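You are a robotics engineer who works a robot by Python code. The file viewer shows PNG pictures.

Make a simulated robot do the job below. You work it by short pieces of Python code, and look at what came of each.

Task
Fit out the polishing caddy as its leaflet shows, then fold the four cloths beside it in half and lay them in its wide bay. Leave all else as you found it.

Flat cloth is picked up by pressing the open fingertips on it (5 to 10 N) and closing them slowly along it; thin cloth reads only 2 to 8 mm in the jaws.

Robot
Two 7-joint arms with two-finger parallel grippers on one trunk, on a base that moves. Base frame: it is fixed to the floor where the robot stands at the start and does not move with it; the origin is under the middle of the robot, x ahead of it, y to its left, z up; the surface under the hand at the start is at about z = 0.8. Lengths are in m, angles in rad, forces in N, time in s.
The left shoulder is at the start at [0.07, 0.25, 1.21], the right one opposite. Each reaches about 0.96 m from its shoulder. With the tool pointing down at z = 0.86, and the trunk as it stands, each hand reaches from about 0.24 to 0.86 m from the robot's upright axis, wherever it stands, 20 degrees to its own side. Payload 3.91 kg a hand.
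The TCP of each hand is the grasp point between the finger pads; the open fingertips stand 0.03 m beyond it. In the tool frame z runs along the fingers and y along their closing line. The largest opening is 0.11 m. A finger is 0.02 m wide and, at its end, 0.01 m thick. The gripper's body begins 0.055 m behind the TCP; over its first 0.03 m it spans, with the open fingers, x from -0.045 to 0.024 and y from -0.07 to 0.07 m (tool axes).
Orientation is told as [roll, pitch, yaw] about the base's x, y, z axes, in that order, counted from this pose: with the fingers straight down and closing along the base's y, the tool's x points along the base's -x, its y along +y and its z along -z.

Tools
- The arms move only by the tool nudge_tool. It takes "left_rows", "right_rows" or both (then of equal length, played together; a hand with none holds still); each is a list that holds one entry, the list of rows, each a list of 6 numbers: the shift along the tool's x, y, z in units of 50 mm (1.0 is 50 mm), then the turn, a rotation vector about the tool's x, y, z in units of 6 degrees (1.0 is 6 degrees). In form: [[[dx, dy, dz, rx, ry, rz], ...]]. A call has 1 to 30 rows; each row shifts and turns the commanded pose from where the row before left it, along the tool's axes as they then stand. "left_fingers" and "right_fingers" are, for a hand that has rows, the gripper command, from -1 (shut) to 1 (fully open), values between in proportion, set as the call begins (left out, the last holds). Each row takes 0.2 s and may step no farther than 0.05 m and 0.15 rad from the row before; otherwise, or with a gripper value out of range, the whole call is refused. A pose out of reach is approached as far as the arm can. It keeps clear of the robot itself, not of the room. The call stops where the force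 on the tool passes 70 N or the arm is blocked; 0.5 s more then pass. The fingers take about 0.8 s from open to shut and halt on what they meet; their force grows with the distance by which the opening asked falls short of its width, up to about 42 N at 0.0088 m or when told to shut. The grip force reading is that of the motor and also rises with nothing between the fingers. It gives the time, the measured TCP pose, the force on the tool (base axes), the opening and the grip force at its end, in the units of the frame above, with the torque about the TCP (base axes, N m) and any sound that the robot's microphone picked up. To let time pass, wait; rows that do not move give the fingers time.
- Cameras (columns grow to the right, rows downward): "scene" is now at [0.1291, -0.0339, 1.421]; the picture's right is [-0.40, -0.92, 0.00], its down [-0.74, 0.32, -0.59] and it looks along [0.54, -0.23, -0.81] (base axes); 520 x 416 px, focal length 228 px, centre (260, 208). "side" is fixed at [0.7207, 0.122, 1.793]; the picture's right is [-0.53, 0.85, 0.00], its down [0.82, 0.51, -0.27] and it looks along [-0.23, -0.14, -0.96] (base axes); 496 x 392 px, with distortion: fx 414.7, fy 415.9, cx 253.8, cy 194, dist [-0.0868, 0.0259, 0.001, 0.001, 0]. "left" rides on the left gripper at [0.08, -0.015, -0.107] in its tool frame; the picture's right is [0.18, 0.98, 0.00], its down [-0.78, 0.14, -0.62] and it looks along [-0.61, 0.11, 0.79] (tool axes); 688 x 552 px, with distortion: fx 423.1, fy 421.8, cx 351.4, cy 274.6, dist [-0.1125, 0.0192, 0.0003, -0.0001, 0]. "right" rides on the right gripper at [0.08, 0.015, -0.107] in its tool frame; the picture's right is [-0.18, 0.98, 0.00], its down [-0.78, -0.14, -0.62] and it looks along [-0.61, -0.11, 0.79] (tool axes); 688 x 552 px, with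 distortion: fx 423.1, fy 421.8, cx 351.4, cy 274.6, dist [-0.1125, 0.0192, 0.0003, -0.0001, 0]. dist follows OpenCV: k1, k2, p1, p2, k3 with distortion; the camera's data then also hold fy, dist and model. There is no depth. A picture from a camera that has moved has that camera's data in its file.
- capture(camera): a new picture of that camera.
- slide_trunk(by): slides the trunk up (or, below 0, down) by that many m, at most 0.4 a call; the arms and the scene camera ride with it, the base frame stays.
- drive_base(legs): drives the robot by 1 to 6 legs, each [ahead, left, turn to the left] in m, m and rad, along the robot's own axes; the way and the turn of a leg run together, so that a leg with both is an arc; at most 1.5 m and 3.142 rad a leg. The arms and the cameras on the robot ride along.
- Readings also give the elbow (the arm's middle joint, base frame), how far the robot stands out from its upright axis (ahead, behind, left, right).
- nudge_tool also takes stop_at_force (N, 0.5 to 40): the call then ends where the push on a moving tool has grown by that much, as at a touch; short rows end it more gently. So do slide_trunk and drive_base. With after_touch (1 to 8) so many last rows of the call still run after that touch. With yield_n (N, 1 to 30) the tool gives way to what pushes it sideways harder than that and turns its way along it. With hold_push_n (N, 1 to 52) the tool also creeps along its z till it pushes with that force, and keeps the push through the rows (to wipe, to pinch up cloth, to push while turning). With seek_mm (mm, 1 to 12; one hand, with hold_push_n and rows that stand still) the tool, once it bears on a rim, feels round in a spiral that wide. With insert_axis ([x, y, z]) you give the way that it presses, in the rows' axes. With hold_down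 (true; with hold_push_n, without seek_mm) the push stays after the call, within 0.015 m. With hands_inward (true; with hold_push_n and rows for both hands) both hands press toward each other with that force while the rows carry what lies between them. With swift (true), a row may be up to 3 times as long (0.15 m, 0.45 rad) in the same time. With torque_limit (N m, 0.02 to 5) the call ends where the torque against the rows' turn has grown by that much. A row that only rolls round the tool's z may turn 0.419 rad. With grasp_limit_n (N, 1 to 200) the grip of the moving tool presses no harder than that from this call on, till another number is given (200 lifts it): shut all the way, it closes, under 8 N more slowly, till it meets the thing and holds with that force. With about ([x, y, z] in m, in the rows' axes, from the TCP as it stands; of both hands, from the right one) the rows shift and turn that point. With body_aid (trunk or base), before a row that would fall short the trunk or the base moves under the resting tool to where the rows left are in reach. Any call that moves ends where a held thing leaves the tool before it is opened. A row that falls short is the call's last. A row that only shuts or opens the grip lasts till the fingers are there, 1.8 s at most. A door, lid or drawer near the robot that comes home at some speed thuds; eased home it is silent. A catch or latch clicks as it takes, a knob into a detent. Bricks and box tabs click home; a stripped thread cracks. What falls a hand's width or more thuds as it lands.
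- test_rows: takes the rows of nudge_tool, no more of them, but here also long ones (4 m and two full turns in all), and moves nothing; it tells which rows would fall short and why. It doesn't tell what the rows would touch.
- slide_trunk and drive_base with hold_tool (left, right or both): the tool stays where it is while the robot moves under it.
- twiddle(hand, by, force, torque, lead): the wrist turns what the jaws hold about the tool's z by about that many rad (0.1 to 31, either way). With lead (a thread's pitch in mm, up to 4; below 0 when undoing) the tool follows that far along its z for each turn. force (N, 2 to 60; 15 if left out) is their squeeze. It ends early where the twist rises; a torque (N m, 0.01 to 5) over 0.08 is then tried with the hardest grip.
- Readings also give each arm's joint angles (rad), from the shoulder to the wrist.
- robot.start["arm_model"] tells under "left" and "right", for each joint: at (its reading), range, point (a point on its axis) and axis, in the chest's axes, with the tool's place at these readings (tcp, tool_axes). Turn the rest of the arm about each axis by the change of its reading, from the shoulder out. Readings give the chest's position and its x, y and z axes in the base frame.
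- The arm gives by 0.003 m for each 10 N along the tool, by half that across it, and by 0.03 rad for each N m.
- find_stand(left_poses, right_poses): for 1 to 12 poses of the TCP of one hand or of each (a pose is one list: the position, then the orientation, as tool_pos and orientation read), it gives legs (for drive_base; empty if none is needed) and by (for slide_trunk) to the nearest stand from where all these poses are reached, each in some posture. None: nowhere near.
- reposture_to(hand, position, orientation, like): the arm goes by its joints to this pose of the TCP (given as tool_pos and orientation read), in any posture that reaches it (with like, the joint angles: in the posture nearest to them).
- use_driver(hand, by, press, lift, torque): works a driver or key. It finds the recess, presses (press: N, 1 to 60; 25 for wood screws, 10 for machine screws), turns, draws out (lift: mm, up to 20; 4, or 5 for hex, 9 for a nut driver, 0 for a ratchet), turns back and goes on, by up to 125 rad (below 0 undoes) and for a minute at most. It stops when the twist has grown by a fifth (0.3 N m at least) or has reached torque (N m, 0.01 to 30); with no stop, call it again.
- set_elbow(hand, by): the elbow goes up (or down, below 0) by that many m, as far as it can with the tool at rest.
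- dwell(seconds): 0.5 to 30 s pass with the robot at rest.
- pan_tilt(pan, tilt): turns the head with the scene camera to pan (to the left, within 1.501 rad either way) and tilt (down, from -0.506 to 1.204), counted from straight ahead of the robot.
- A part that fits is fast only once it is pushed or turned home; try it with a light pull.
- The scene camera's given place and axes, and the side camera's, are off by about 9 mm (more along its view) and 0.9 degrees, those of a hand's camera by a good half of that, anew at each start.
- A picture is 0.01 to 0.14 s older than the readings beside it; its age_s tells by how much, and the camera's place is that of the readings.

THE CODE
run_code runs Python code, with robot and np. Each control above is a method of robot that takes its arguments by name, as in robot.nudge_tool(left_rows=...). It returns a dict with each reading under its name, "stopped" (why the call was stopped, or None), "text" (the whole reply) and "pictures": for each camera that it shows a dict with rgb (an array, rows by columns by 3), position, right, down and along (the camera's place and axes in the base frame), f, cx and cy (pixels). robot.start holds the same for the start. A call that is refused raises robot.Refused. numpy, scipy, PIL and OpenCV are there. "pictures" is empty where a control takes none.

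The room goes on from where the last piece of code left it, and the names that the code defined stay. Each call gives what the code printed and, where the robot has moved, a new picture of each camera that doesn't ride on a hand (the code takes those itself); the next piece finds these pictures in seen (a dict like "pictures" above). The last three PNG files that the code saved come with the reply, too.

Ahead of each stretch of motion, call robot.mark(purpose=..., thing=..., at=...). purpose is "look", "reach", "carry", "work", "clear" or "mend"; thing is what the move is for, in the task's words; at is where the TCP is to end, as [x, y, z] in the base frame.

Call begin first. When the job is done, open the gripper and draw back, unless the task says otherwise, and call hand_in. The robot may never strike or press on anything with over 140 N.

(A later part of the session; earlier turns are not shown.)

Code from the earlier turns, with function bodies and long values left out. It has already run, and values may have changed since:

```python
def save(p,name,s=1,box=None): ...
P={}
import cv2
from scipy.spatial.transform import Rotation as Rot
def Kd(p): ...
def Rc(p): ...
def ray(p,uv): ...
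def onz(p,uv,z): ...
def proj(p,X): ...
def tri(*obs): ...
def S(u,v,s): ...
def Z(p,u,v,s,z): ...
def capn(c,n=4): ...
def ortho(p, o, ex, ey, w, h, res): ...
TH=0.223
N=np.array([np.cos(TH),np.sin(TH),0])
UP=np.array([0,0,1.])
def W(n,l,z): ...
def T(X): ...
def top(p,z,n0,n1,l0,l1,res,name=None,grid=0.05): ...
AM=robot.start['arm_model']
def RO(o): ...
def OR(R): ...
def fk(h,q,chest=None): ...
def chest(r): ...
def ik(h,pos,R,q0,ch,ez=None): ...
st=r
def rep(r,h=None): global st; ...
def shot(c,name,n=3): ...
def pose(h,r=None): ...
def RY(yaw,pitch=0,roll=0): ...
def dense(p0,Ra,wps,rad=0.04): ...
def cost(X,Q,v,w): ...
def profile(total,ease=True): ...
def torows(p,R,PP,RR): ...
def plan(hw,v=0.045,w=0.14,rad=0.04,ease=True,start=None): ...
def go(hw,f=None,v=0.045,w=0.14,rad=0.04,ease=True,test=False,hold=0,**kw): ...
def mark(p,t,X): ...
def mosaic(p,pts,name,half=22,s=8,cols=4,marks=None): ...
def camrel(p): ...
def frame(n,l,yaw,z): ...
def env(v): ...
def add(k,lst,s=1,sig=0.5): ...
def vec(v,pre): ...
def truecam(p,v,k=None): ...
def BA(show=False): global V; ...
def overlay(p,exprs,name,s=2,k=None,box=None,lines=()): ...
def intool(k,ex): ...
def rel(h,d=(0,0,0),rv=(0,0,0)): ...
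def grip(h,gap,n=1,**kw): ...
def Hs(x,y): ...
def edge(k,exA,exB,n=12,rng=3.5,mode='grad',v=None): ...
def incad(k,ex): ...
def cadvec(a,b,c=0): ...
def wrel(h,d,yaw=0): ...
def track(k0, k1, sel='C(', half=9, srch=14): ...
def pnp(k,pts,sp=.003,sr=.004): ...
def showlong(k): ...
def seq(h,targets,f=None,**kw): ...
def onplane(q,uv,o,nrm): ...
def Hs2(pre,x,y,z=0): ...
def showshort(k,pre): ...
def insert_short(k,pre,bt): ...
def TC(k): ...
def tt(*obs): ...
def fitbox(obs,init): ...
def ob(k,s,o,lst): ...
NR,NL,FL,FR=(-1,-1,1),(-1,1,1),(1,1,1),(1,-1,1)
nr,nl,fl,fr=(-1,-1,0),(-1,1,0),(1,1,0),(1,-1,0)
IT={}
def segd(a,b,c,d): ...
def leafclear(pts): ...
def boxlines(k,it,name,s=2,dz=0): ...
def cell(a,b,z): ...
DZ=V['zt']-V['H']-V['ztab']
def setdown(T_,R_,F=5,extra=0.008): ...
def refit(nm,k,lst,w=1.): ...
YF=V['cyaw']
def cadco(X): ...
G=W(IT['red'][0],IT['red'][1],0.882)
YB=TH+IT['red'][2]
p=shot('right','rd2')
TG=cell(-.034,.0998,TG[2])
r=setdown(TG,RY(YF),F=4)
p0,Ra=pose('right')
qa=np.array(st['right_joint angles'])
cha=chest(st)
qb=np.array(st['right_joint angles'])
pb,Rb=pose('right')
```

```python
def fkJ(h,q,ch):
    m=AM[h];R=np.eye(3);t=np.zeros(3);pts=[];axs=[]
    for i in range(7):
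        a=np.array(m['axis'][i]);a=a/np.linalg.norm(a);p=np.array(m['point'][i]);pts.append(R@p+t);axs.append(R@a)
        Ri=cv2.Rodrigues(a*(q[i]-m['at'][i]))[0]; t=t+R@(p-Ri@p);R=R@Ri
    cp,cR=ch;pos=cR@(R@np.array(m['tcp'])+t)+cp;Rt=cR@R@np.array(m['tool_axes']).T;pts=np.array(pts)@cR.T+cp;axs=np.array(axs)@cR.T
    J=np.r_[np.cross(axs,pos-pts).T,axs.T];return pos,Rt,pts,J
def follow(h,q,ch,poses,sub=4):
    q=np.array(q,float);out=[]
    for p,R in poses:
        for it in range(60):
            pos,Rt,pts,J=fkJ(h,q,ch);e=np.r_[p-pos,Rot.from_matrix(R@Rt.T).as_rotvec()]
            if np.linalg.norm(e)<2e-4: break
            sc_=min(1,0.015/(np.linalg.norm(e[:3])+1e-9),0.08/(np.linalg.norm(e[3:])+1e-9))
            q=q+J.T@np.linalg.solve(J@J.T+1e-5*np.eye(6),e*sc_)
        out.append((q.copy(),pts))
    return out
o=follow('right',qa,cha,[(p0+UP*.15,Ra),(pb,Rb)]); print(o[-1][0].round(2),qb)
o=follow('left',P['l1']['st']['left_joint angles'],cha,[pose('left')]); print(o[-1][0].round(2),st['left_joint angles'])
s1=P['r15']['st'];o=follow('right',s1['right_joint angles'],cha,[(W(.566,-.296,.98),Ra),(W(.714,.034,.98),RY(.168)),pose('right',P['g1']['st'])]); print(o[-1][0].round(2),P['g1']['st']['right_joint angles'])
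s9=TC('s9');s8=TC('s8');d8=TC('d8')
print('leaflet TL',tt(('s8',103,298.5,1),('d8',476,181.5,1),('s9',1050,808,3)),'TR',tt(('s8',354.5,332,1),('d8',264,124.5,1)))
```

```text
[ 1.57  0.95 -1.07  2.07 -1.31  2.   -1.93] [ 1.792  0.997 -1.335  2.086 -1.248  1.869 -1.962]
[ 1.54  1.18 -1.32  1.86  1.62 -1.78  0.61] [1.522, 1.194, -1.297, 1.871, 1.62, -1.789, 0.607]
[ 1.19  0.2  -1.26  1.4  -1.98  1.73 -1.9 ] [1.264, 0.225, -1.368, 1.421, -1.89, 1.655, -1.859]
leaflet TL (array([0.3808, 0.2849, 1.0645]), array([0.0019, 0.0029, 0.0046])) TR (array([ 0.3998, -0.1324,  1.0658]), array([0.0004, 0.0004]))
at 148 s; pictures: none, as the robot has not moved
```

```python
LFa,LFb,LFc,LFd=W(.400,-.133,1.067),W(.381,.285,1.067),W(.248,-.14,.8),W(.229,.278,.8)
uu,vv=np.meshgrid(np.linspace(0,1,43),np.linspace(0,1,20)); LP=((LFa+(LFb-LFa)*uu[...,None])*(1-vv[...,None])+(LFc+(LFd-LFc)*uu[...,None])*vv[...,None]).reshape(-1,3)
from scipy.spatial import cKDTree
LT=cKDTree(LP)
def clear(pts,p,R):
    t=np.linspace(0,1,20)[:,None];f=lambda a,b:LT.query(a+(b-a)*t)[0].min()
    body=np.array([p+R@np.array([x,y,z]) for x in(-.045,.024) for y in(-.068,0,.068) for z in(-.055,-.11)]+[p+R@np.array([.10,0,z]) for z in(-.09,-.13)])
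    return np.array([f(pts[1],pts[3])-.065,f(pts[3],pts[5])-.05,LT.query(body)[0].min()])
def CH(n,l,hd,z=1.21): return (W(n,l,z),Rot.from_euler('z',hd).as_matrix())
SEP=0.195
def pair(c,psi,sep=None,tilt=0):
    sep=sep or SEP; lv=np.array([-np.sin(psi),np.cos(psi),0]);R=Rot.from_rotvec(lv*tilt).as_matrix()@RY(psi+np.pi/2)
    return {'left':(np.array(c)+lv*sep/2,R),'right':(np.array(c)-lv*sep/2,R)}
def report(tag,h,q,pts,po): print('%-12s %-5s q=%s el=%s clear=%s'%(tag,h,q.round(2),T(pts[3]).round(2),clear(pts,*po).round(3)))
chP=CH(-0.18,0.76,TH);Q={}
pp=pair(W(.357,.76,.93),TH)
for h,q0 in(('left',[1.9,.7,-2.0,1.8,1.5,-1.2,2.2]),('right',[1.9,.7,-2.0,1.8,1.5,-1.2,-.7])):
    Q[h],e_,pts=ik(h,*pp[h],np.array(q0),chP,1.28); report('pink pre',h,Q[h],pts,pp[h])
def simul(Q,ch,seqs):
    Q=dict(Q)
    for tag,pp in seqs:
        for h in Q:
            Q[h],pts=follow(h,Q[h],ch,[pp[h]])[-1]; report(tag,h,Q[h],pts,pp[h])
    return Q
Q1=simul(Q,chP,[('pink down',pair(W(.357,.76,.828),TH)),('carry',pair(W(.49,.76,1.08),TH))])
e=env(V)
for nb,lb,hb in[(-.14,-.38,V['cyaw']),(-.14,-.48,V['cyaw']+.1)]:
    print('stand',nb,lb,hb)
    Q2=simul(Q1,CH(nb,lb,hb),[('bay start',pair(cell(-.10,0,.945),V['cyaw'])),('bay mid',pair(cell(-.175,0,.915),V['cyaw'])),('bay end',pair(cell(-.215,0,.845),V['cyaw']))])
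for nb,lb,hb in[(.03,.43,TH),(.03,.52,TH)]:
    print('stand',nb,lb,hb); simul(Q2,CH(nb,lb,hb),[('teal',pair(W(.66,.43,.828),TH))])
simul(Q2,CH(0,.62,TH+.1),[('orange',pair(W(.66,.76,.828),TH))]);
```

```text
pink pre     left  q=[ 1.78  0.46 -2.09  1.82  1.67 -1.12  2.86] el=[0.25 1.17 1.28] clear=[0.816 0.526 0.473]
pink pre     right q=[ 1.78  0.47 -2.09  1.83  1.66 -1.12 -0.28] el=[0.24 0.35 1.28] clear=[0.195 0.197 0.278]
pink down    left  q=[ 1.62  0.4  -2.17  1.73  1.53 -1.    2.89] el=[0.26 1.15 1.22] clear=[0.802 0.524 0.476]
pink down    right q=[ 1.62  0.41 -2.16  1.73  1.53 -1.   -0.26] el=[0.26 0.37 1.22] clear=[0.147 0.156 0.282]
carry        left  q=[ 1.89  0.36 -1.94  1.35  1.93 -1.4   2.48] el=[0.25 1.13 1.32] clear=[0.806 0.567 0.496]
carry        right q=[ 1.89  0.36 -1.94  1.35  1.92 -1.4  -0.67] el=[0.25 0.39 1.32] clear=[0.242 0.253 0.315]
stand -0.14 -0.38 0.2706603714951917
bay start    left  q=[ 1.75  0.39 -2.04  1.52  1.77 -1.19  2.62] el=[0.28 0.03 1.27] clear=[0.168 0.066 0.079]
bay start    right q=[ 1.75  0.4  -2.04  1.52  1.77 -1.19 -0.52] el=[ 0.32 -0.74  1.27] clear=[0.571 0.284 0.273]
bay mid      left  q=[ 1.76  0.44 -2.1   1.77  1.67 -1.1   2.83] el=[0.27 0.05 1.27] clear=[0.171 0.046 0.079]
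bay mid      right q=[ 1.75  0.45 -2.1   1.77  1.66 -1.1  -0.32] el=[ 0.31 -0.76  1.27] clear=[0.584 0.27  0.273]
bay end      left  q=[ 1.66  0.42 -2.18  1.83  1.51 -1.    2.96] el=[0.28 0.04 1.23] clear=[0.138 0.026 0.079]
bay end      right q=[ 1.66  0.43 -2.17  1.83  1.51 -1.   -0.18] el=[ 0.31 -0.76  1.23] clear=[0.574 0.269 0.273]
stand -0.14 -0.48 0.3706603714951917
bay start    left  q=[ 1.74  0.44 -2.04  1.47  1.78 -1.2   2.43] el=[ 0.23 -0.02  1.26] clear=[0.193 0.067 0.079]
bay start    right q=[ 1.74  0.31 -2.03  1.47  1.79 -1.19 -0.39] el=[ 0.35 -0.76  1.27] clear=[0.597 0.284 0.273]
bay mid      left  q=[ 1.75  0.53 -2.1   1.73  1.67 -1.12  2.61] el=[0.21 0.01 1.26] clear=[0.205 0.054 0.079]
bay mid      right q=[ 1.75  0.34 -2.09  1.71  1.69 -1.1  -0.18] el=[ 0.35 -0.78  1.27] clear=[0.607 0.27  0.273]
bay end      left  q=[ 1.66  0.53 -2.17  1.8   1.52 -1.02  2.73] el=[0.21 0.02 1.23] clear=[0.18  0.041 0.079]
bay end      right q=[ 1.66  0.31 -2.16  1.76  1.55 -1.   -0.04] el=[ 0.36 -0.76  1.24] clear=[0.588 0.269 0.273]
stand 0.03 0.43 0.223
teal         left  q=[ 1.56  0.33 -2.09  1.4   1.66 -1.06  2.61] el=[0.48 0.8  1.2 ] clear=[0.417 0.323 0.33 ]
teal         right q=[ 1.58  0.33 -2.12  1.4   1.69 -1.03 -0.54] el=[0.48 0.07 1.21] clear=[0.075 0.112 0.248]
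stand 0.03 0.52 0.223
teal         left  q=[ 1.53  0.15 -2.05  1.27  1.69 -1.1   2.67] el=[0.49 0.81 1.19] clear=[0.465 0.323 0.33 ]
teal         right q=[ 1.61  0.5  -2.17  1.47  1.68 -1.   -0.65] el=[0.46 0.09 1.22] clear=[0.083 0.104 0.248]
orange       left  q=[ 1.54  0.4  -2.08  1.25  1.73 -1.07  2.28] el=[0.4  1.05 1.19] clear=[0.631 0.589 0.559]
orange       right q=[ 1.53  0.14 -2.07  1.17  1.75 -1.09 -0.48] el=[0.49 0.38 1.19] clear=[0.092 0.137 0.408]
at 148 s; pictures: none, as the robot has not moved
```

```python
def legto(n,l,hd,frm=None):
    x,y,h=frm if frm is not None else st['robot x, y, heading']
    d=W(n,l,0)[:2]-np.array([x,y]);w=hd-h;a=-(h+w/2);k=1 if abs(w)<1e-6 else (w/2)/np.sin(w/2)
    return [float(k*(np.cos(a)*d[0]-np.sin(a)*d[1])),float(k*(np.sin(a)*d[0]+np.cos(a)*d[1])),float(w)]
mark('reach','the pink cloth',W(.357,.66,.93))
robot.pan_tilt(pan=0.0,tilt=0.8)
lg=legto(-0.18,0.76,TH); print(lg)
rep(robot.drive_base(legs=[lg])); print(T(np.r_[st['robot x, y, heading'][:2],0]))
save(shot('scene','s10',6),'a.png',3)
top(TC('s10'),V['ztab']+.002,0.1,0.95,0.1,1.1,0.0008,'b.png'); save(shot('right','pk0'),'c.png',2)
```

```text
[-0.2513621148656198, 0.790297700742964, -0.07699999999999999]
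left T=[0.3413 1.1769 1.1004] o=[-0.001 -0.002  0.162] F=[-0.6, 0.3, 0.6] M=[-0.05, -0.09, 0.0] gap=0.1098 gf=0.2 q=[ 1.52  1.19 -1.3   1.87  1.62 -1.79  0.61] el=[0.04 1.39 1.21]
right T=[0.2777 0.512  1.1914] o=[0.    0.002 0.207] F=[0.0, 0.1, 0.1] M=[-0.04, 0.0, 0.0] gap=0.0882 gf=0.0 q=[ 1.79  1.   -1.34  2.09 -1.25  1.87 -1.96] el=[0.12 0.2  1.27]
t=154.8 stopped=None base=[-0.3509, 0.7055, 0.231] chest z=1.212 []
[-0.1862  0.7656  0.    ]
at 155 s; pictures: scene, side, a.png, b.png, c.png
```

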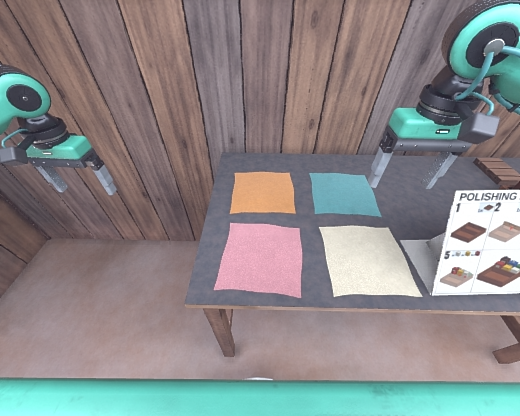

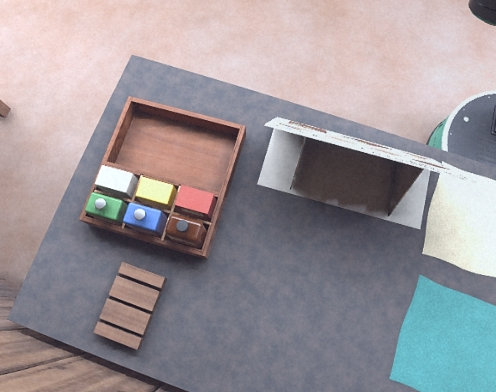

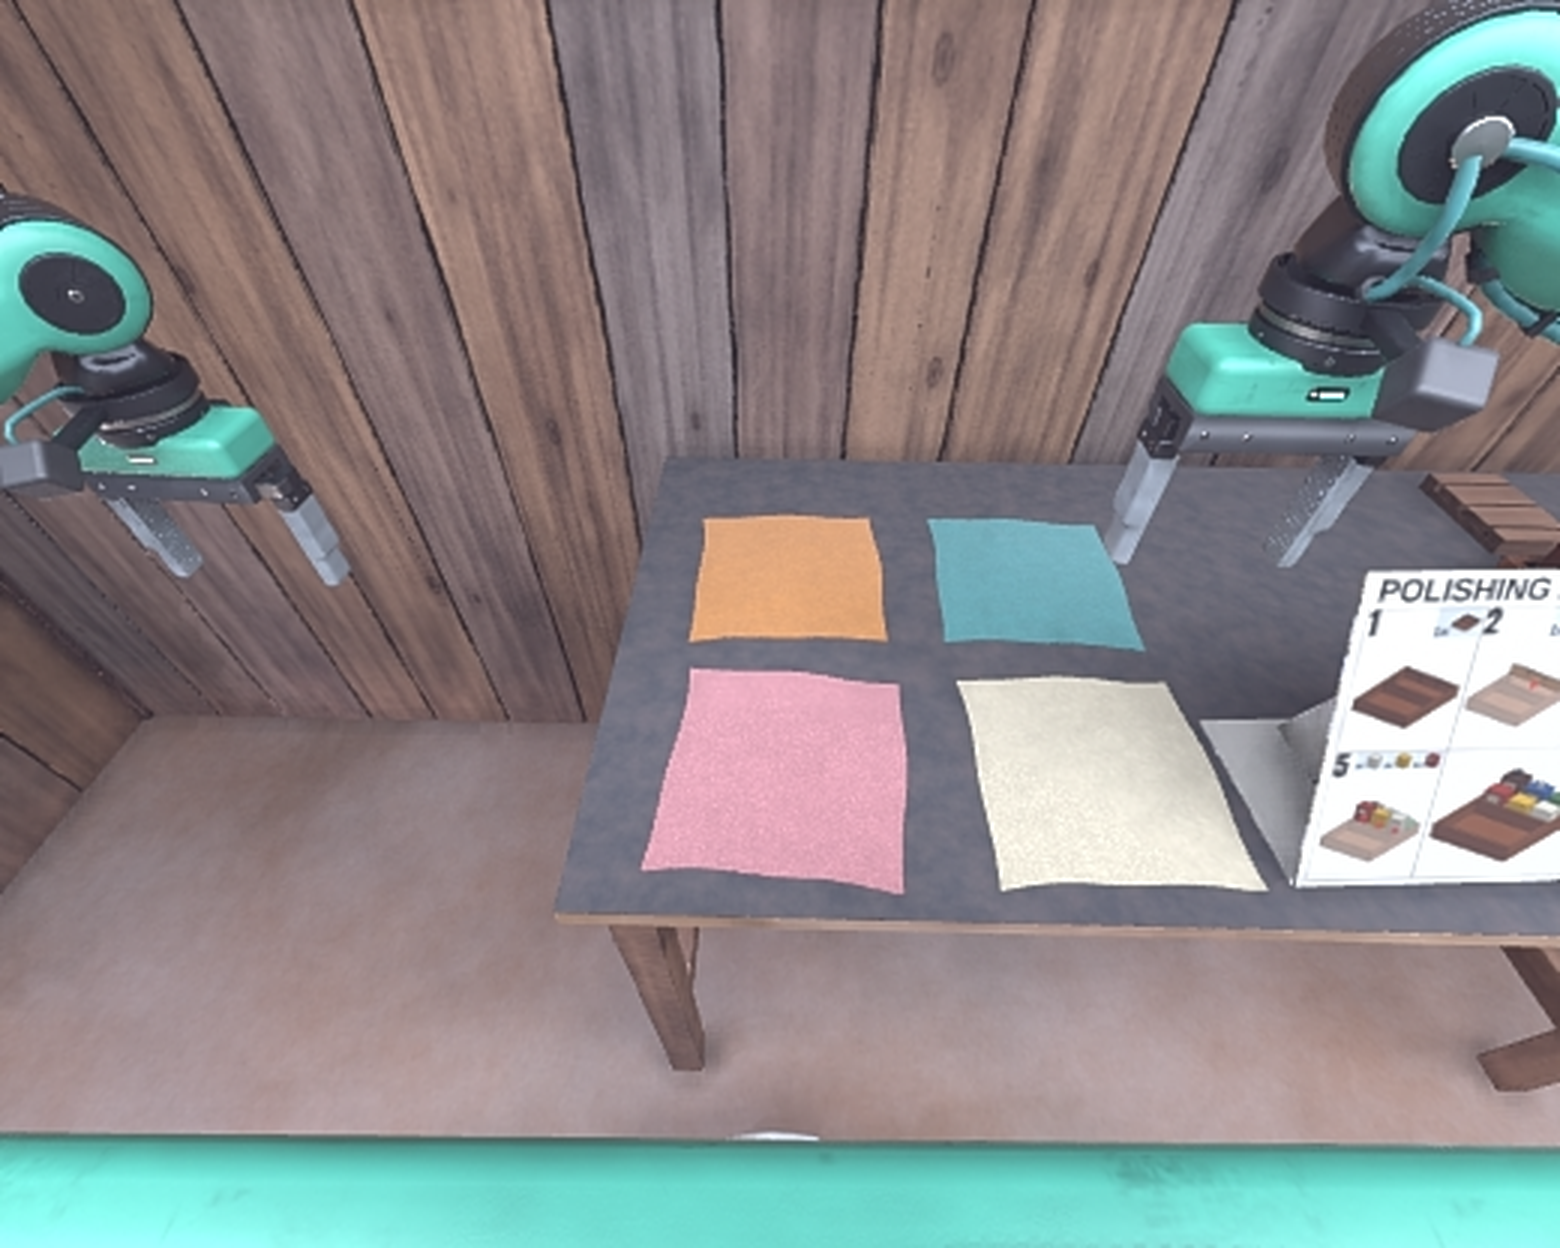

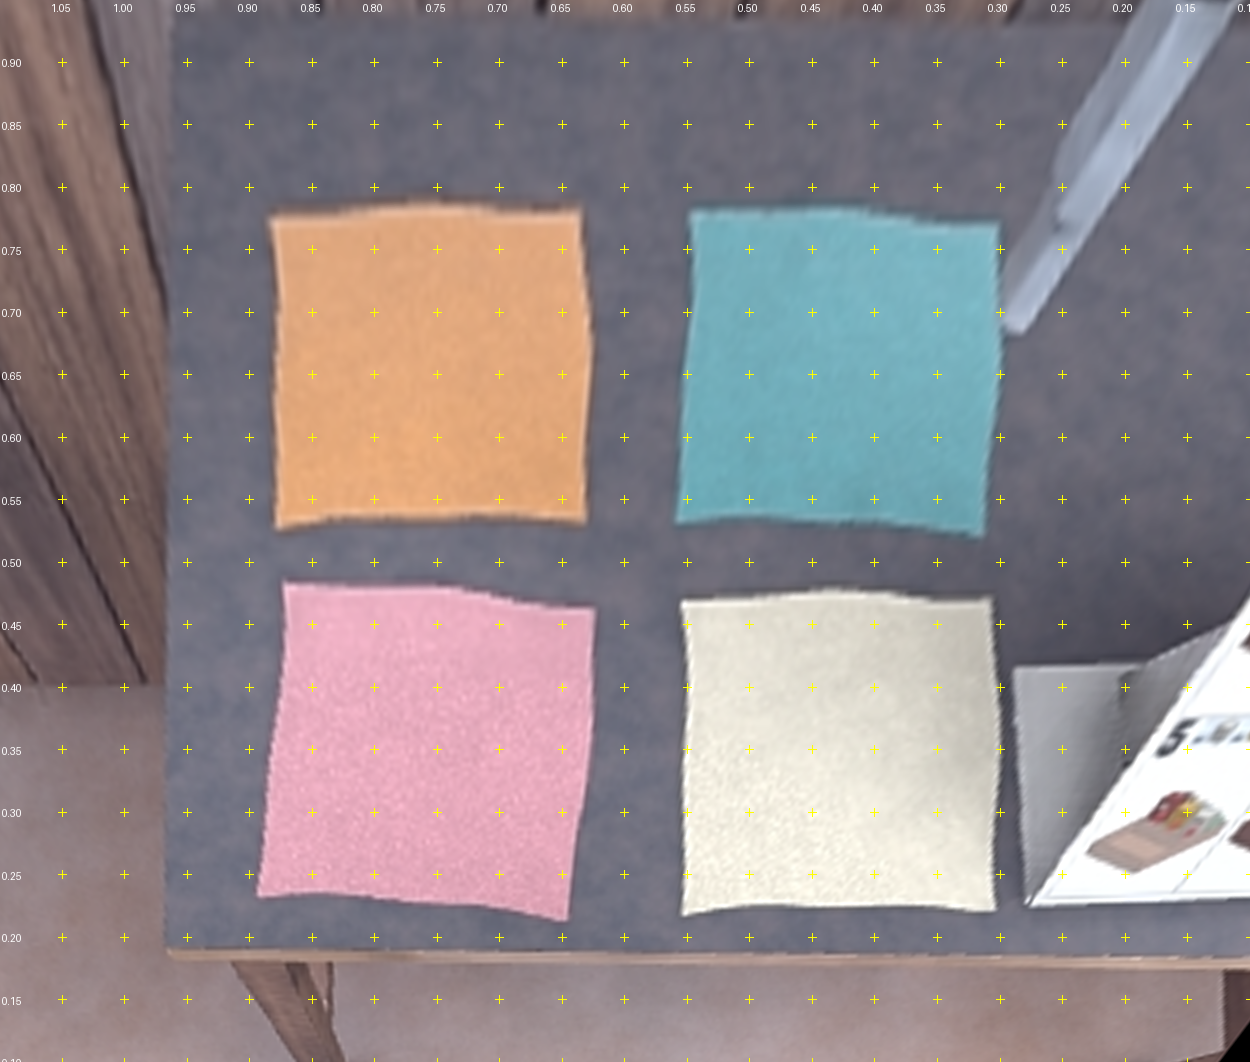

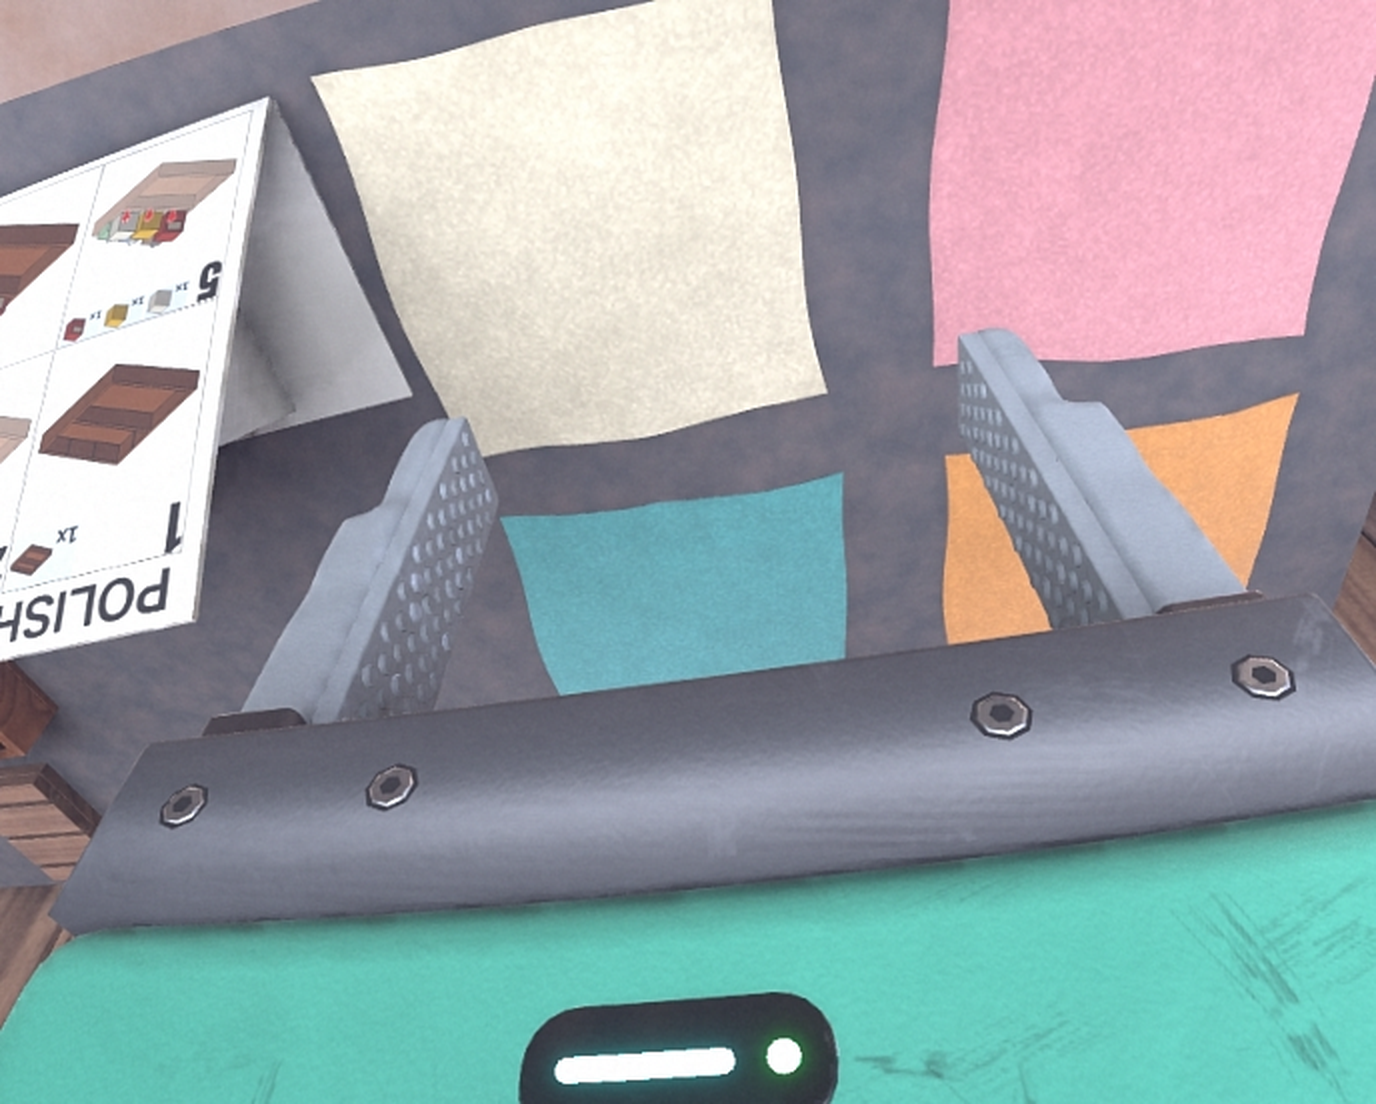

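```python
s10=TC('s10')
print('left foot',T(Z(s10,672,1069,3,0)),T(Z(s10,703,1069,3,0)),'right foot',T(Z(s10,1495,1091,3,0)),T(Z(s10,1479,1060,3,0)))
q=truecam(P['pk0'],V,None); print('pink FR, FL',T(Z(q,935,367,2,.799)),T(Z(q,1304,335,2,.799)),'cream NR, FL',T(Z(q,311,77,2,.799)),T(Z(q,827,393,2,.799)))
ch=chest(st);PSI=TH-0.083;RP=RY(PSI+np.pi/2)
PRE={'left':(W(.36,.95,1.02),RP),'right':(W(.335,.61,1.03),RP)}
QL={}
for h,q0 in(('left',[1.9,.7,-2.0,1.8,-1.5,1.2,-.4]),('right',[1.9,.7,-2.0,1.8,1.5,-1.2,-.4])):
    QL[h],e_,pts=ik(h,*PRE[h],np.array(q0),ch,1.33); report('pre',h,QL[h],pts,PRE[h])
    qa=np.array(st[h+'_joint angles'])
    for t in np.linspace(0,1,9):
        p,R,pts,_=fkJ(h,qa+(QL[h]-qa)*t,ch); print('   ',round(t,2),T(p).round(2),'wrist',T(pts[5]).round(2),clear(pts,p,R).round(2))
Q1=simul(QL,ch,[('pink down',pair(W(.348,.759,.828),PSI))])
```

```text
left foot [0.2184 0.9527 0.    ] [0.2192 0.8974 0.    ] right foot [ 0.2053 -0.4988  0.    ] [ 0.2522 -0.503   0.    ]
pink FR, FL [0.4655 0.63   0.799 ] [0.4851 0.8801 0.799 ] cream NR, FL [0.2217 0.308  0.799 ] [0.4711 0.5585 0.799 ]
pre          left  q=[ 1.97  0.65 -2.09  1.89 -1.34  1.23 -0.55] el=[0.18 1.25 1.33] clear=[0.83  0.63  0.568]
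    0.0 [0.34 1.18 1.1 ] wrist [0.34 1.18 1.29] [0.83 0.87 0.83]
    0.12 [0.44 1.16 1.11] wrist [0.35 1.15 1.28] [0.83 0.84 0.8 ]
    0.25 [0.51 1.11 1.16] wrist [0.36 1.11 1.27] [0.83 0.8  0.76]
    0.38 [0.54 1.03 1.22] wrist [0.36 1.08 1.26] [0.83 0.76 0.7 ]
    0.5 [0.52 0.93 1.25] wrist [0.37 1.04 1.25] [0.83 0.73 0.65]
    0.62 [0.45 0.85 1.22] wrist [0.37 1.02 1.24] [0.83 0.7  0.61]
    0.75 [0.39 0.82 1.14] wrist [0.37 0.99 1.23] [0.83 0.67 0.57]
    0.88 [0.35 0.86 1.06] wrist [0.36 0.97 1.22] [0.83 0.65 0.56]
    1.0 [0.36 0.95 1.02] wrist [0.36 0.95 1.21] [0.83 0.63 0.57]
pre          right q=[ 1.97  0.68 -2.04  1.98  1.78 -1.26 -0.28] el=[0.19 0.29 1.33] clear=[0.259 0.237 0.238]
    0.0 [0.27 0.51 1.19] wrist [0.27 0.51 1.38] [0.27 0.27 0.25]
    0.12 [0.24 0.61 1.2 ] wrist [0.29 0.53 1.36] [0.26 0.26 0.29]
    0.25 [0.22 0.69 1.24] wrist [0.3  0.55 1.35] [0.26 0.26 0.35]
    0.38 [0.26 0.74 1.29] wrist [0.31 0.56 1.33] [0.26 0.25 0.41]
    0.5 [0.33 0.77 1.31] wrist [0.31 0.58 1.3 ] [0.25 0.25 0.41]
    0.62 [0.4  0.76 1.26] wrist [0.32 0.59 1.28] [0.25 0.24 0.38]
    0.75 [0.44 0.72 1.17] wrist [0.33 0.6  1.26] [0.25 0.24 0.34]
    0.88 [0.41 0.67 1.08] wrist [0.33 0.61 1.24] [0.26 0.24 0.27]
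    1.0 [0.34 0.61 1.03] wrist [0.33 0.61 1.22] [0.26 0.24 0.24]
pink down    left  q=[ 1.63  0.35 -2.18  1.7  -1.59  0.98 -0.34] el=[0.26 1.15 1.22] clear=[0.805 0.522 0.475]
pink down    right q=[ 1.62  0.46 -2.17  1.79  1.49 -1.   -0.13] el=[0.25 0.36 1.22] clear=[0.149 0.158 0.28 ]
at 155 s; pictures: none, as the robot has not moved
```

```python
for h in('left','right'):
    mark('reach','the pink cloth',PRE[h][0])
    rep(robot.reposture_to(hand=h,position=[float(x) for x in PRE[h][0]],orientation=[float(x) for x in OR(PRE[h][1])],like=[float(x) for x in QL[h]]),h)
shot('right','pk1r');shot('left','pk1l')
top(truecam(P['pk1r'],V,None),.799,0.15,0.6,0.5,1.0,0.0005,'a.png');top(truecam(P['pk1l'],V,None),.799,0.15,0.6,0.5,1.0,0.0005,'b.png');
```

```text
left T=[0.3594 0.9496 1.0205] o=[0.    0.    1.707] F=[-0.5, 0.1, 0.1] M=[-0.02, -0.08, -0.01] gap=0.1098 gf=0.1 q=[ 1.94  0.68 -2.04  1.9  -1.37  1.26 -0.54] el=[0.18 1.26 1.32]
t=160.4 stopped=None base=[-0.3509, 0.7054, 0.231] chest z=1.211 []
right T=[0.3352 0.6101 1.0306] o=[ 0.005 -0.002  1.707] F=[0.1, -0.1, 0.0] M=[0.01, 0.02, 0.0] gap=0.0882 gf=0.1 q=[ 1.94  0.69 -1.99  1.99  1.76 -1.3  -0.26] el=[0.19 0.28 1.32]
t=166.1 stopped=None base=[-0.3509, 0.7055, 0.231] chest z=1.211 []
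at 166 s; pictures: scene, side, a.png, b.png
```

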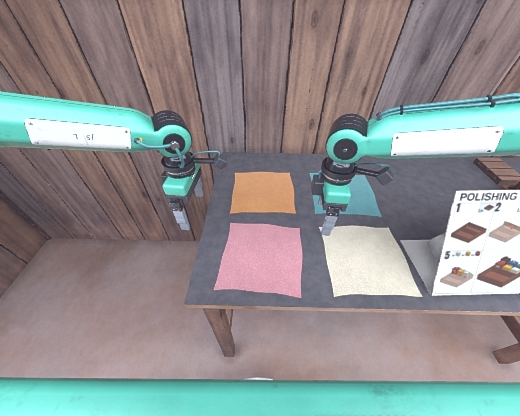

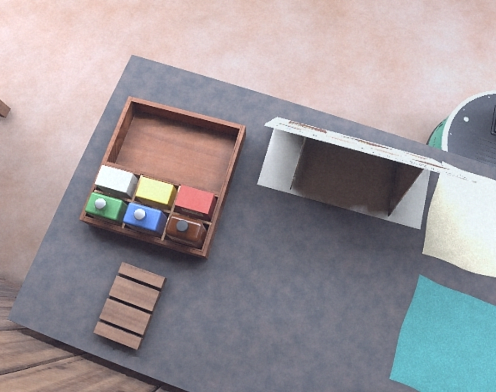

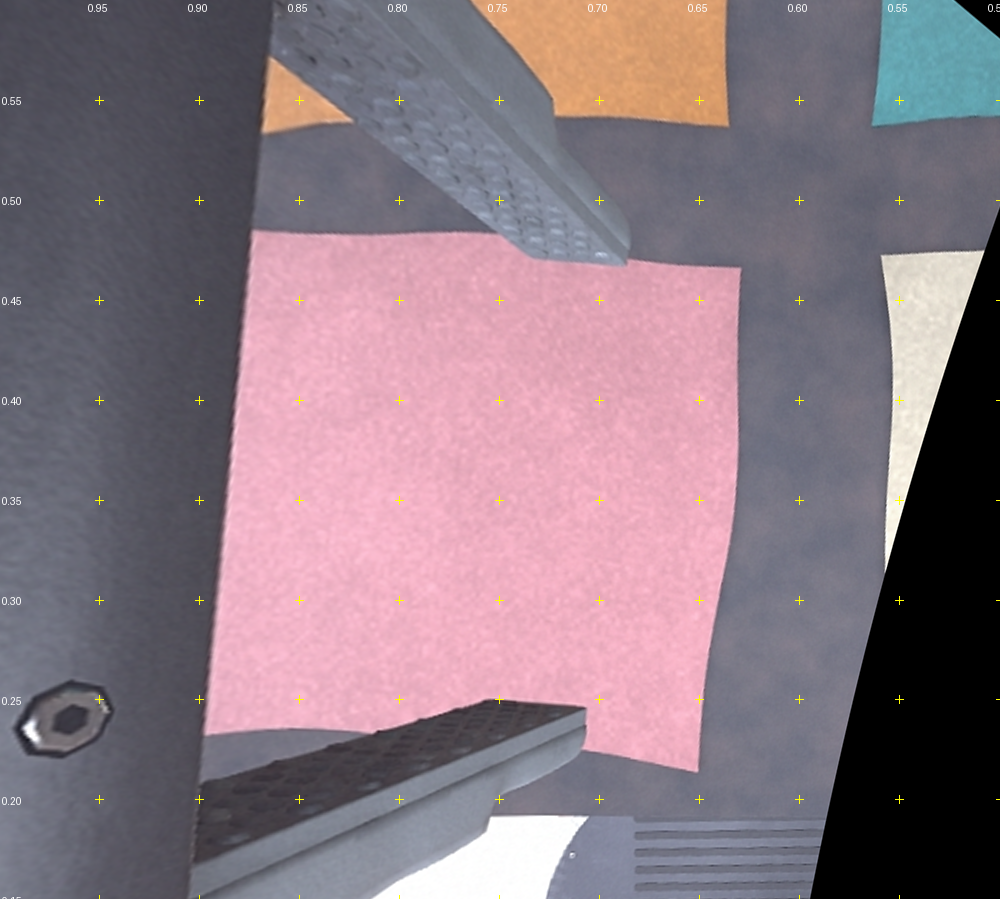

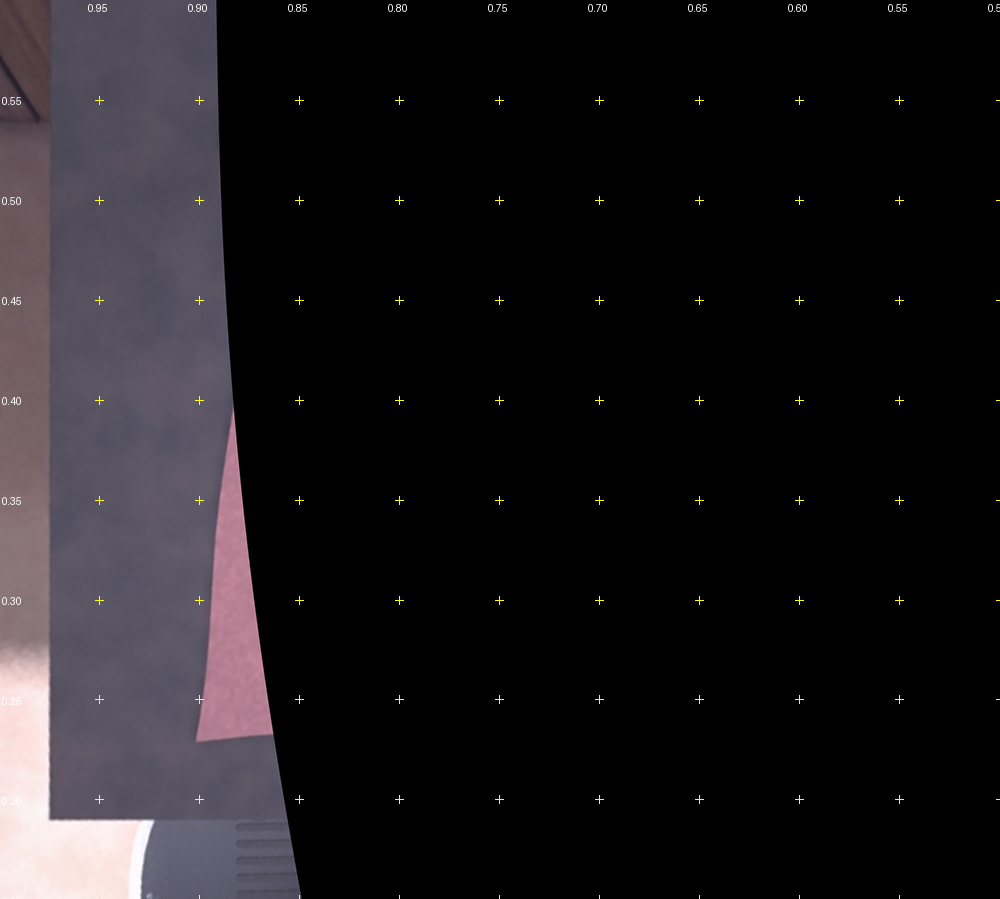

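```python
def W2(pp): return {h:[pp[h]] for h in pp}
def cat(*pps,rad=None): return {h:[(pp[h] if rad is None else pp[h]+(rad,)) for pp in pps] for h in('left','right')}
PSI=TH-0.07; CC=(0.3492,0.762)
mark('reach','the pink cloth',pair(W(*CC,.829),PSI)['right'][0])
go(cat(pair(W(*CC,.90),PSI),pair(W(*CC,.838),PSI)),f=0.045,v=0.04)
def both(n,f=None,**kw):
    a=dict(left_rows=[[[0.]*6]*n],right_rows=[[[0.]*6]*n])
    if f is not None: a.update(left_fingers=float(f/0.055-1),right_fingers=float(f/0.055-1))
    return rep(robot.nudge_tool(**a,**kw))
mark('work','the pink cloth',pair(W(*CC,.829),PSI)['right'][0])
both(5,hold_push_n=7,hold_down=True)
save(shot('right','pk2r'),'a.png',1.5);save(shot('left','pk2l'),'b.png',1.5)
```

```text
left T=[0.3567 0.8591 0.8379] o=[-0.002 -0.004  1.724] F=[0.0, 0.3, 0.5] M=[-0.03, -0.02, -0.01] gap=0.0445 gf=0.1 q=[ 1.63  0.39 -2.14  1.73 -1.61  1.02 -0.31] el=[0.25 1.16 1.22]
right T=[0.3424 0.6639 0.8369] o=[-0.005  0.002  1.722] F=[-0.2, 0.1, 0.0] M=[-0.02, -0.02, 0.0] gap=0.0448 gf=0.1 q=[ 1.62  0.47 -2.12  1.81  1.47 -1.04 -0.13] el=[0.25 0.36 1.22]
t=167.8 stopped=None base=[-0.3509, 0.7054, 0.231] chest z=1.211 ["left joints allow a turn about the tool's z of: [2.618, -3.316]", "right joints allow a turn about the tool's z of: [3.142, -2.793]"]
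left T=[0.356  0.8596 0.8295] o=[-0.004 -0.004  1.724] F=[0.3, 1.6, 10.0] M=[0.04, 0.23, -0.05] gap=0.0445 gf=0.0 q=[ 1.62  0.38 -2.14  1.72 -1.62  1.02 -0.32] el=[0.26 1.16 1.22]
right T=[0.3426 0.6643 0.8293] o=[-0.005  0.002  1.722] F=[0.3, -0.9, 8.8] M=[-0.13, 0.16, 0.02] gap=0.0448 gf=0.2 q=[ 1.6   0.47 -2.13  1.79  1.46 -1.04 -0.13] el=[0.25 0.36 1.21]
t=169.1 stopped=None base=[-0.3509, 0.7054, 0.231] chest z=1.211 ["left joints allow a turn about the tool's z of: [2.618, -3.316]", "right joints allow a turn about the tool's z of: [3.142, -2.793]"]
at 169 s; pictures: scene, side, a.png, b.png
```

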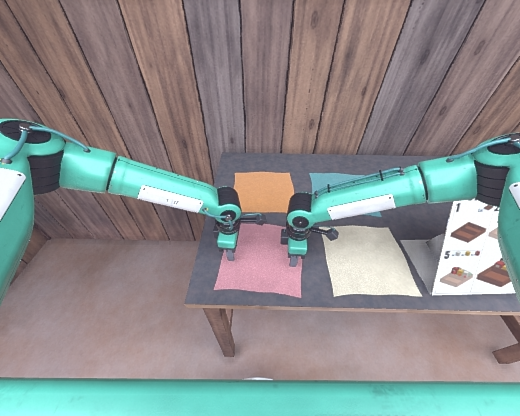

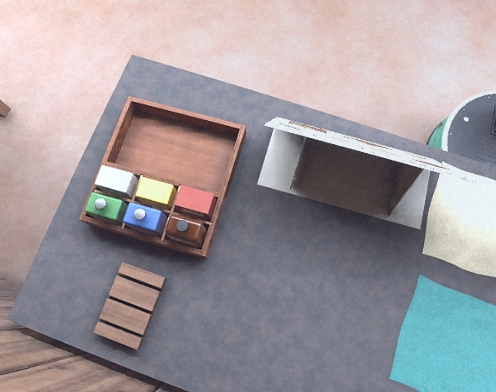

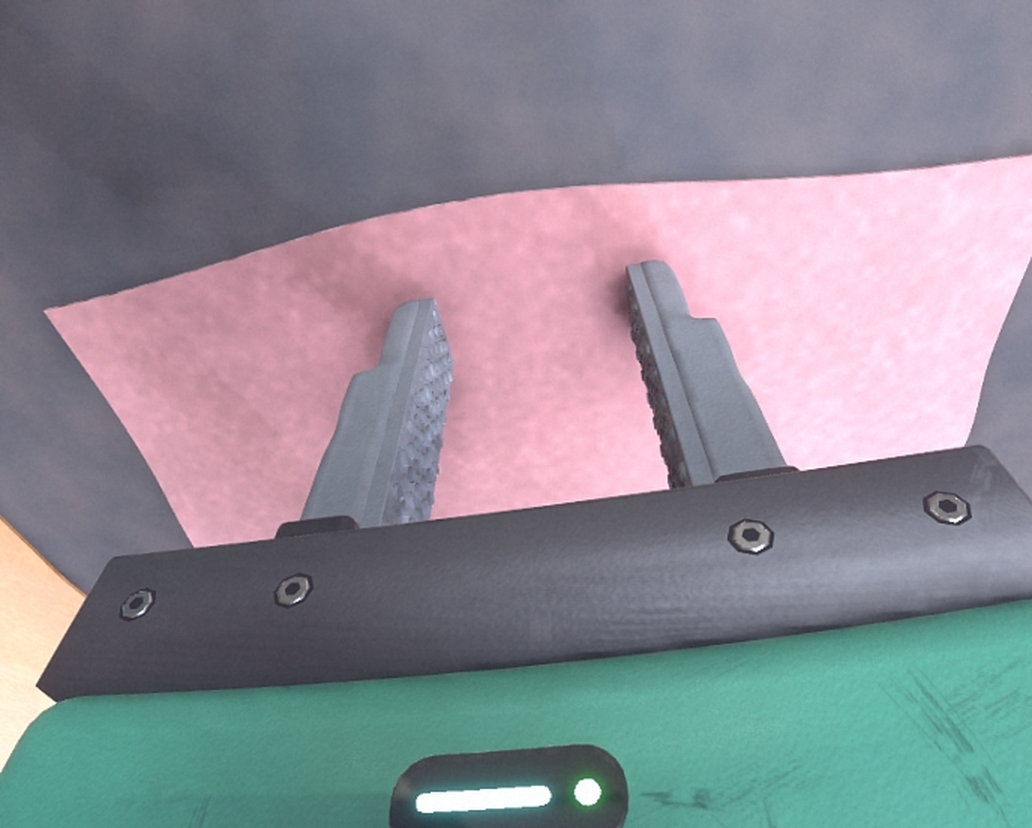

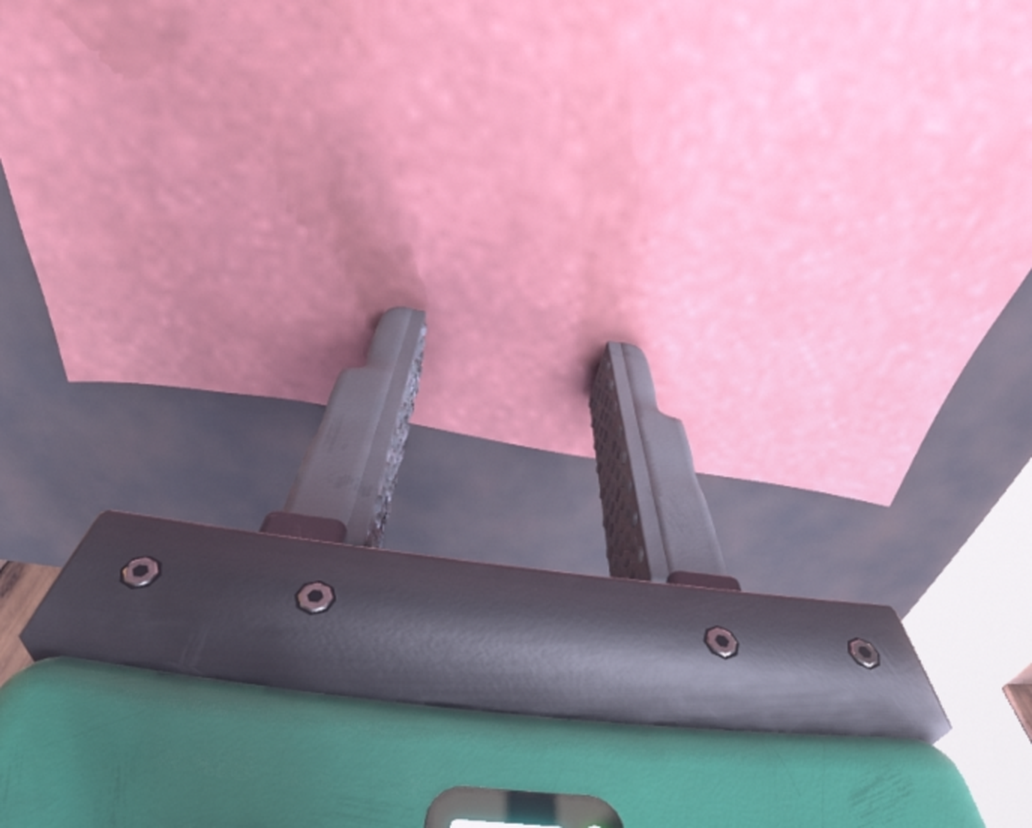

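```python
def imbalance(h):
    p,R=pose(h);F=R.T@np.array(st[h+'_contact_force']);M=R.T@np.array(st[h+'_moment']);M=M-np.cross([0,0,.03],F)
    return M[0],M[0]/F[2],-F[2]   # torque about tool x at the tips, centre of pressure along tool y, push
def level(gain=0.04,n=3,push=7):
    a={}
    for h in('left','right'):
        m=imbalance(h)[0]; a[h+'_rows']=[[[0,0,0,float(gain*m/np.radians(6)),0,0]]+[[0.]*6]*(n-1)]
    r=rep(robot.nudge_tool(**a,hold_push_n=push,hold_down=True)); print([np.round(imbalance(h),4) for h in('left','right')]); return r
print([np.round(imbalance(h),4) for h in('left','right')], [T(pose(h)[1][:,0]).round(2) for h in('left','right')])
level();
```

```text
[array([-0.2384,  0.0239,  9.9915]), array([-0.1839,  0.0209,  8.7972])] [array([-0.07, -1.  , -0.  ]), array([-0.07, -1.  ,  0.  ])]
left T=[0.3562 0.8596 0.8295] o=[ 0.005 -0.005  1.723] F=[-0.4, 1.2, 7.7] M=[0.05, -0.04, 0.0] gap=0.0445 gf=0.1 q=[ 1.61  0.38 -2.14  1.71 -1.61  1.02 -0.32] el=[0.26 1.16 1.22]
right T=[0.3428 0.6644 0.8293] o=[0.002 0.003 1.722] F=[-1.4, -1.2, 7.2] M=[-0.07, -0.1, -0.01] gap=0.0448 gf=0.1 q=[ 1.6   0.47 -2.12  1.79  1.47 -1.04 -0.14] el=[0.25 0.36 1.21]
t=169.9 stopped=None base=[-0.351, 0.7054, 0.231] chest z=1.211 ["left joints allow a turn about the tool's z of: [2.618, -3.316]", "right joints allow a turn about the tool's z of: [3.142, -2.793]"]
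[array([ 0.0547, -0.0071,  7.6925]), array([ 0.1357, -0.0189,  7.1939])]
at 170 s; pictures: scene, side
```

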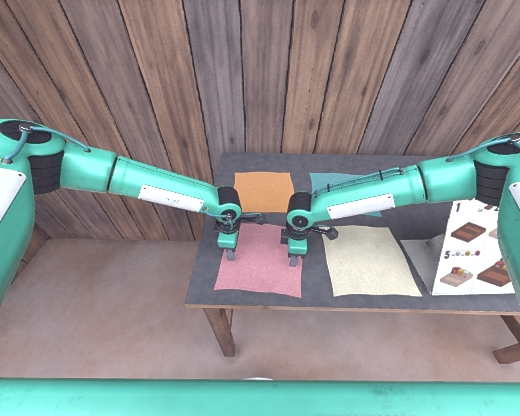

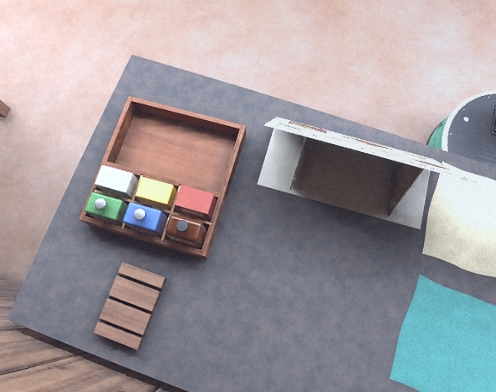

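```python
both(8,f=0,hold_push_n=7,grasp_limit_n=30)
save(shot('right','pk3r'),'a.png',1.5);save(shot('left','pk3l'),'b.png',1.5); top(TC('s10') if 0 else truecam(shot('scene','s11',4),V),.799,0.15,0.6,0.5,1.0,0.0007,'c.png');
```

```text
left T=[0.3568 0.8579 0.8294] o=[0.005 0.004 1.723] F=[-0.7, -3.4, 8.9] M=[-0.1, -0.04, 0.02] gap=0.0019 gf=25.7 q=[ 1.61  0.39 -2.14  1.71 -1.61  1.02 -0.33] el=[0.26 1.16 1.22]
right T=[0.3432 0.6653 0.8297] o=[-0.002 -0.004  1.731] F=[0.6, 3.5, 4.1] M=[-0.02, -0.07, 0.01] gap=0.0023 gf=25.6 q=[ 1.6   0.47 -2.12  1.79  1.46 -1.04 -0.15] el=[0.25 0.36 1.21]
t=173.3 stopped=None base=[-0.3509, 0.7054, 0.231] chest z=1.211 ["left joints allow a turn about the tool's z of: [2.618, -3.316]", "right joints allow a turn about the tool's z of: [3.142, -2.793]"]
at 173 s; pictures: scene, side, a.png, b.png, c.png
```

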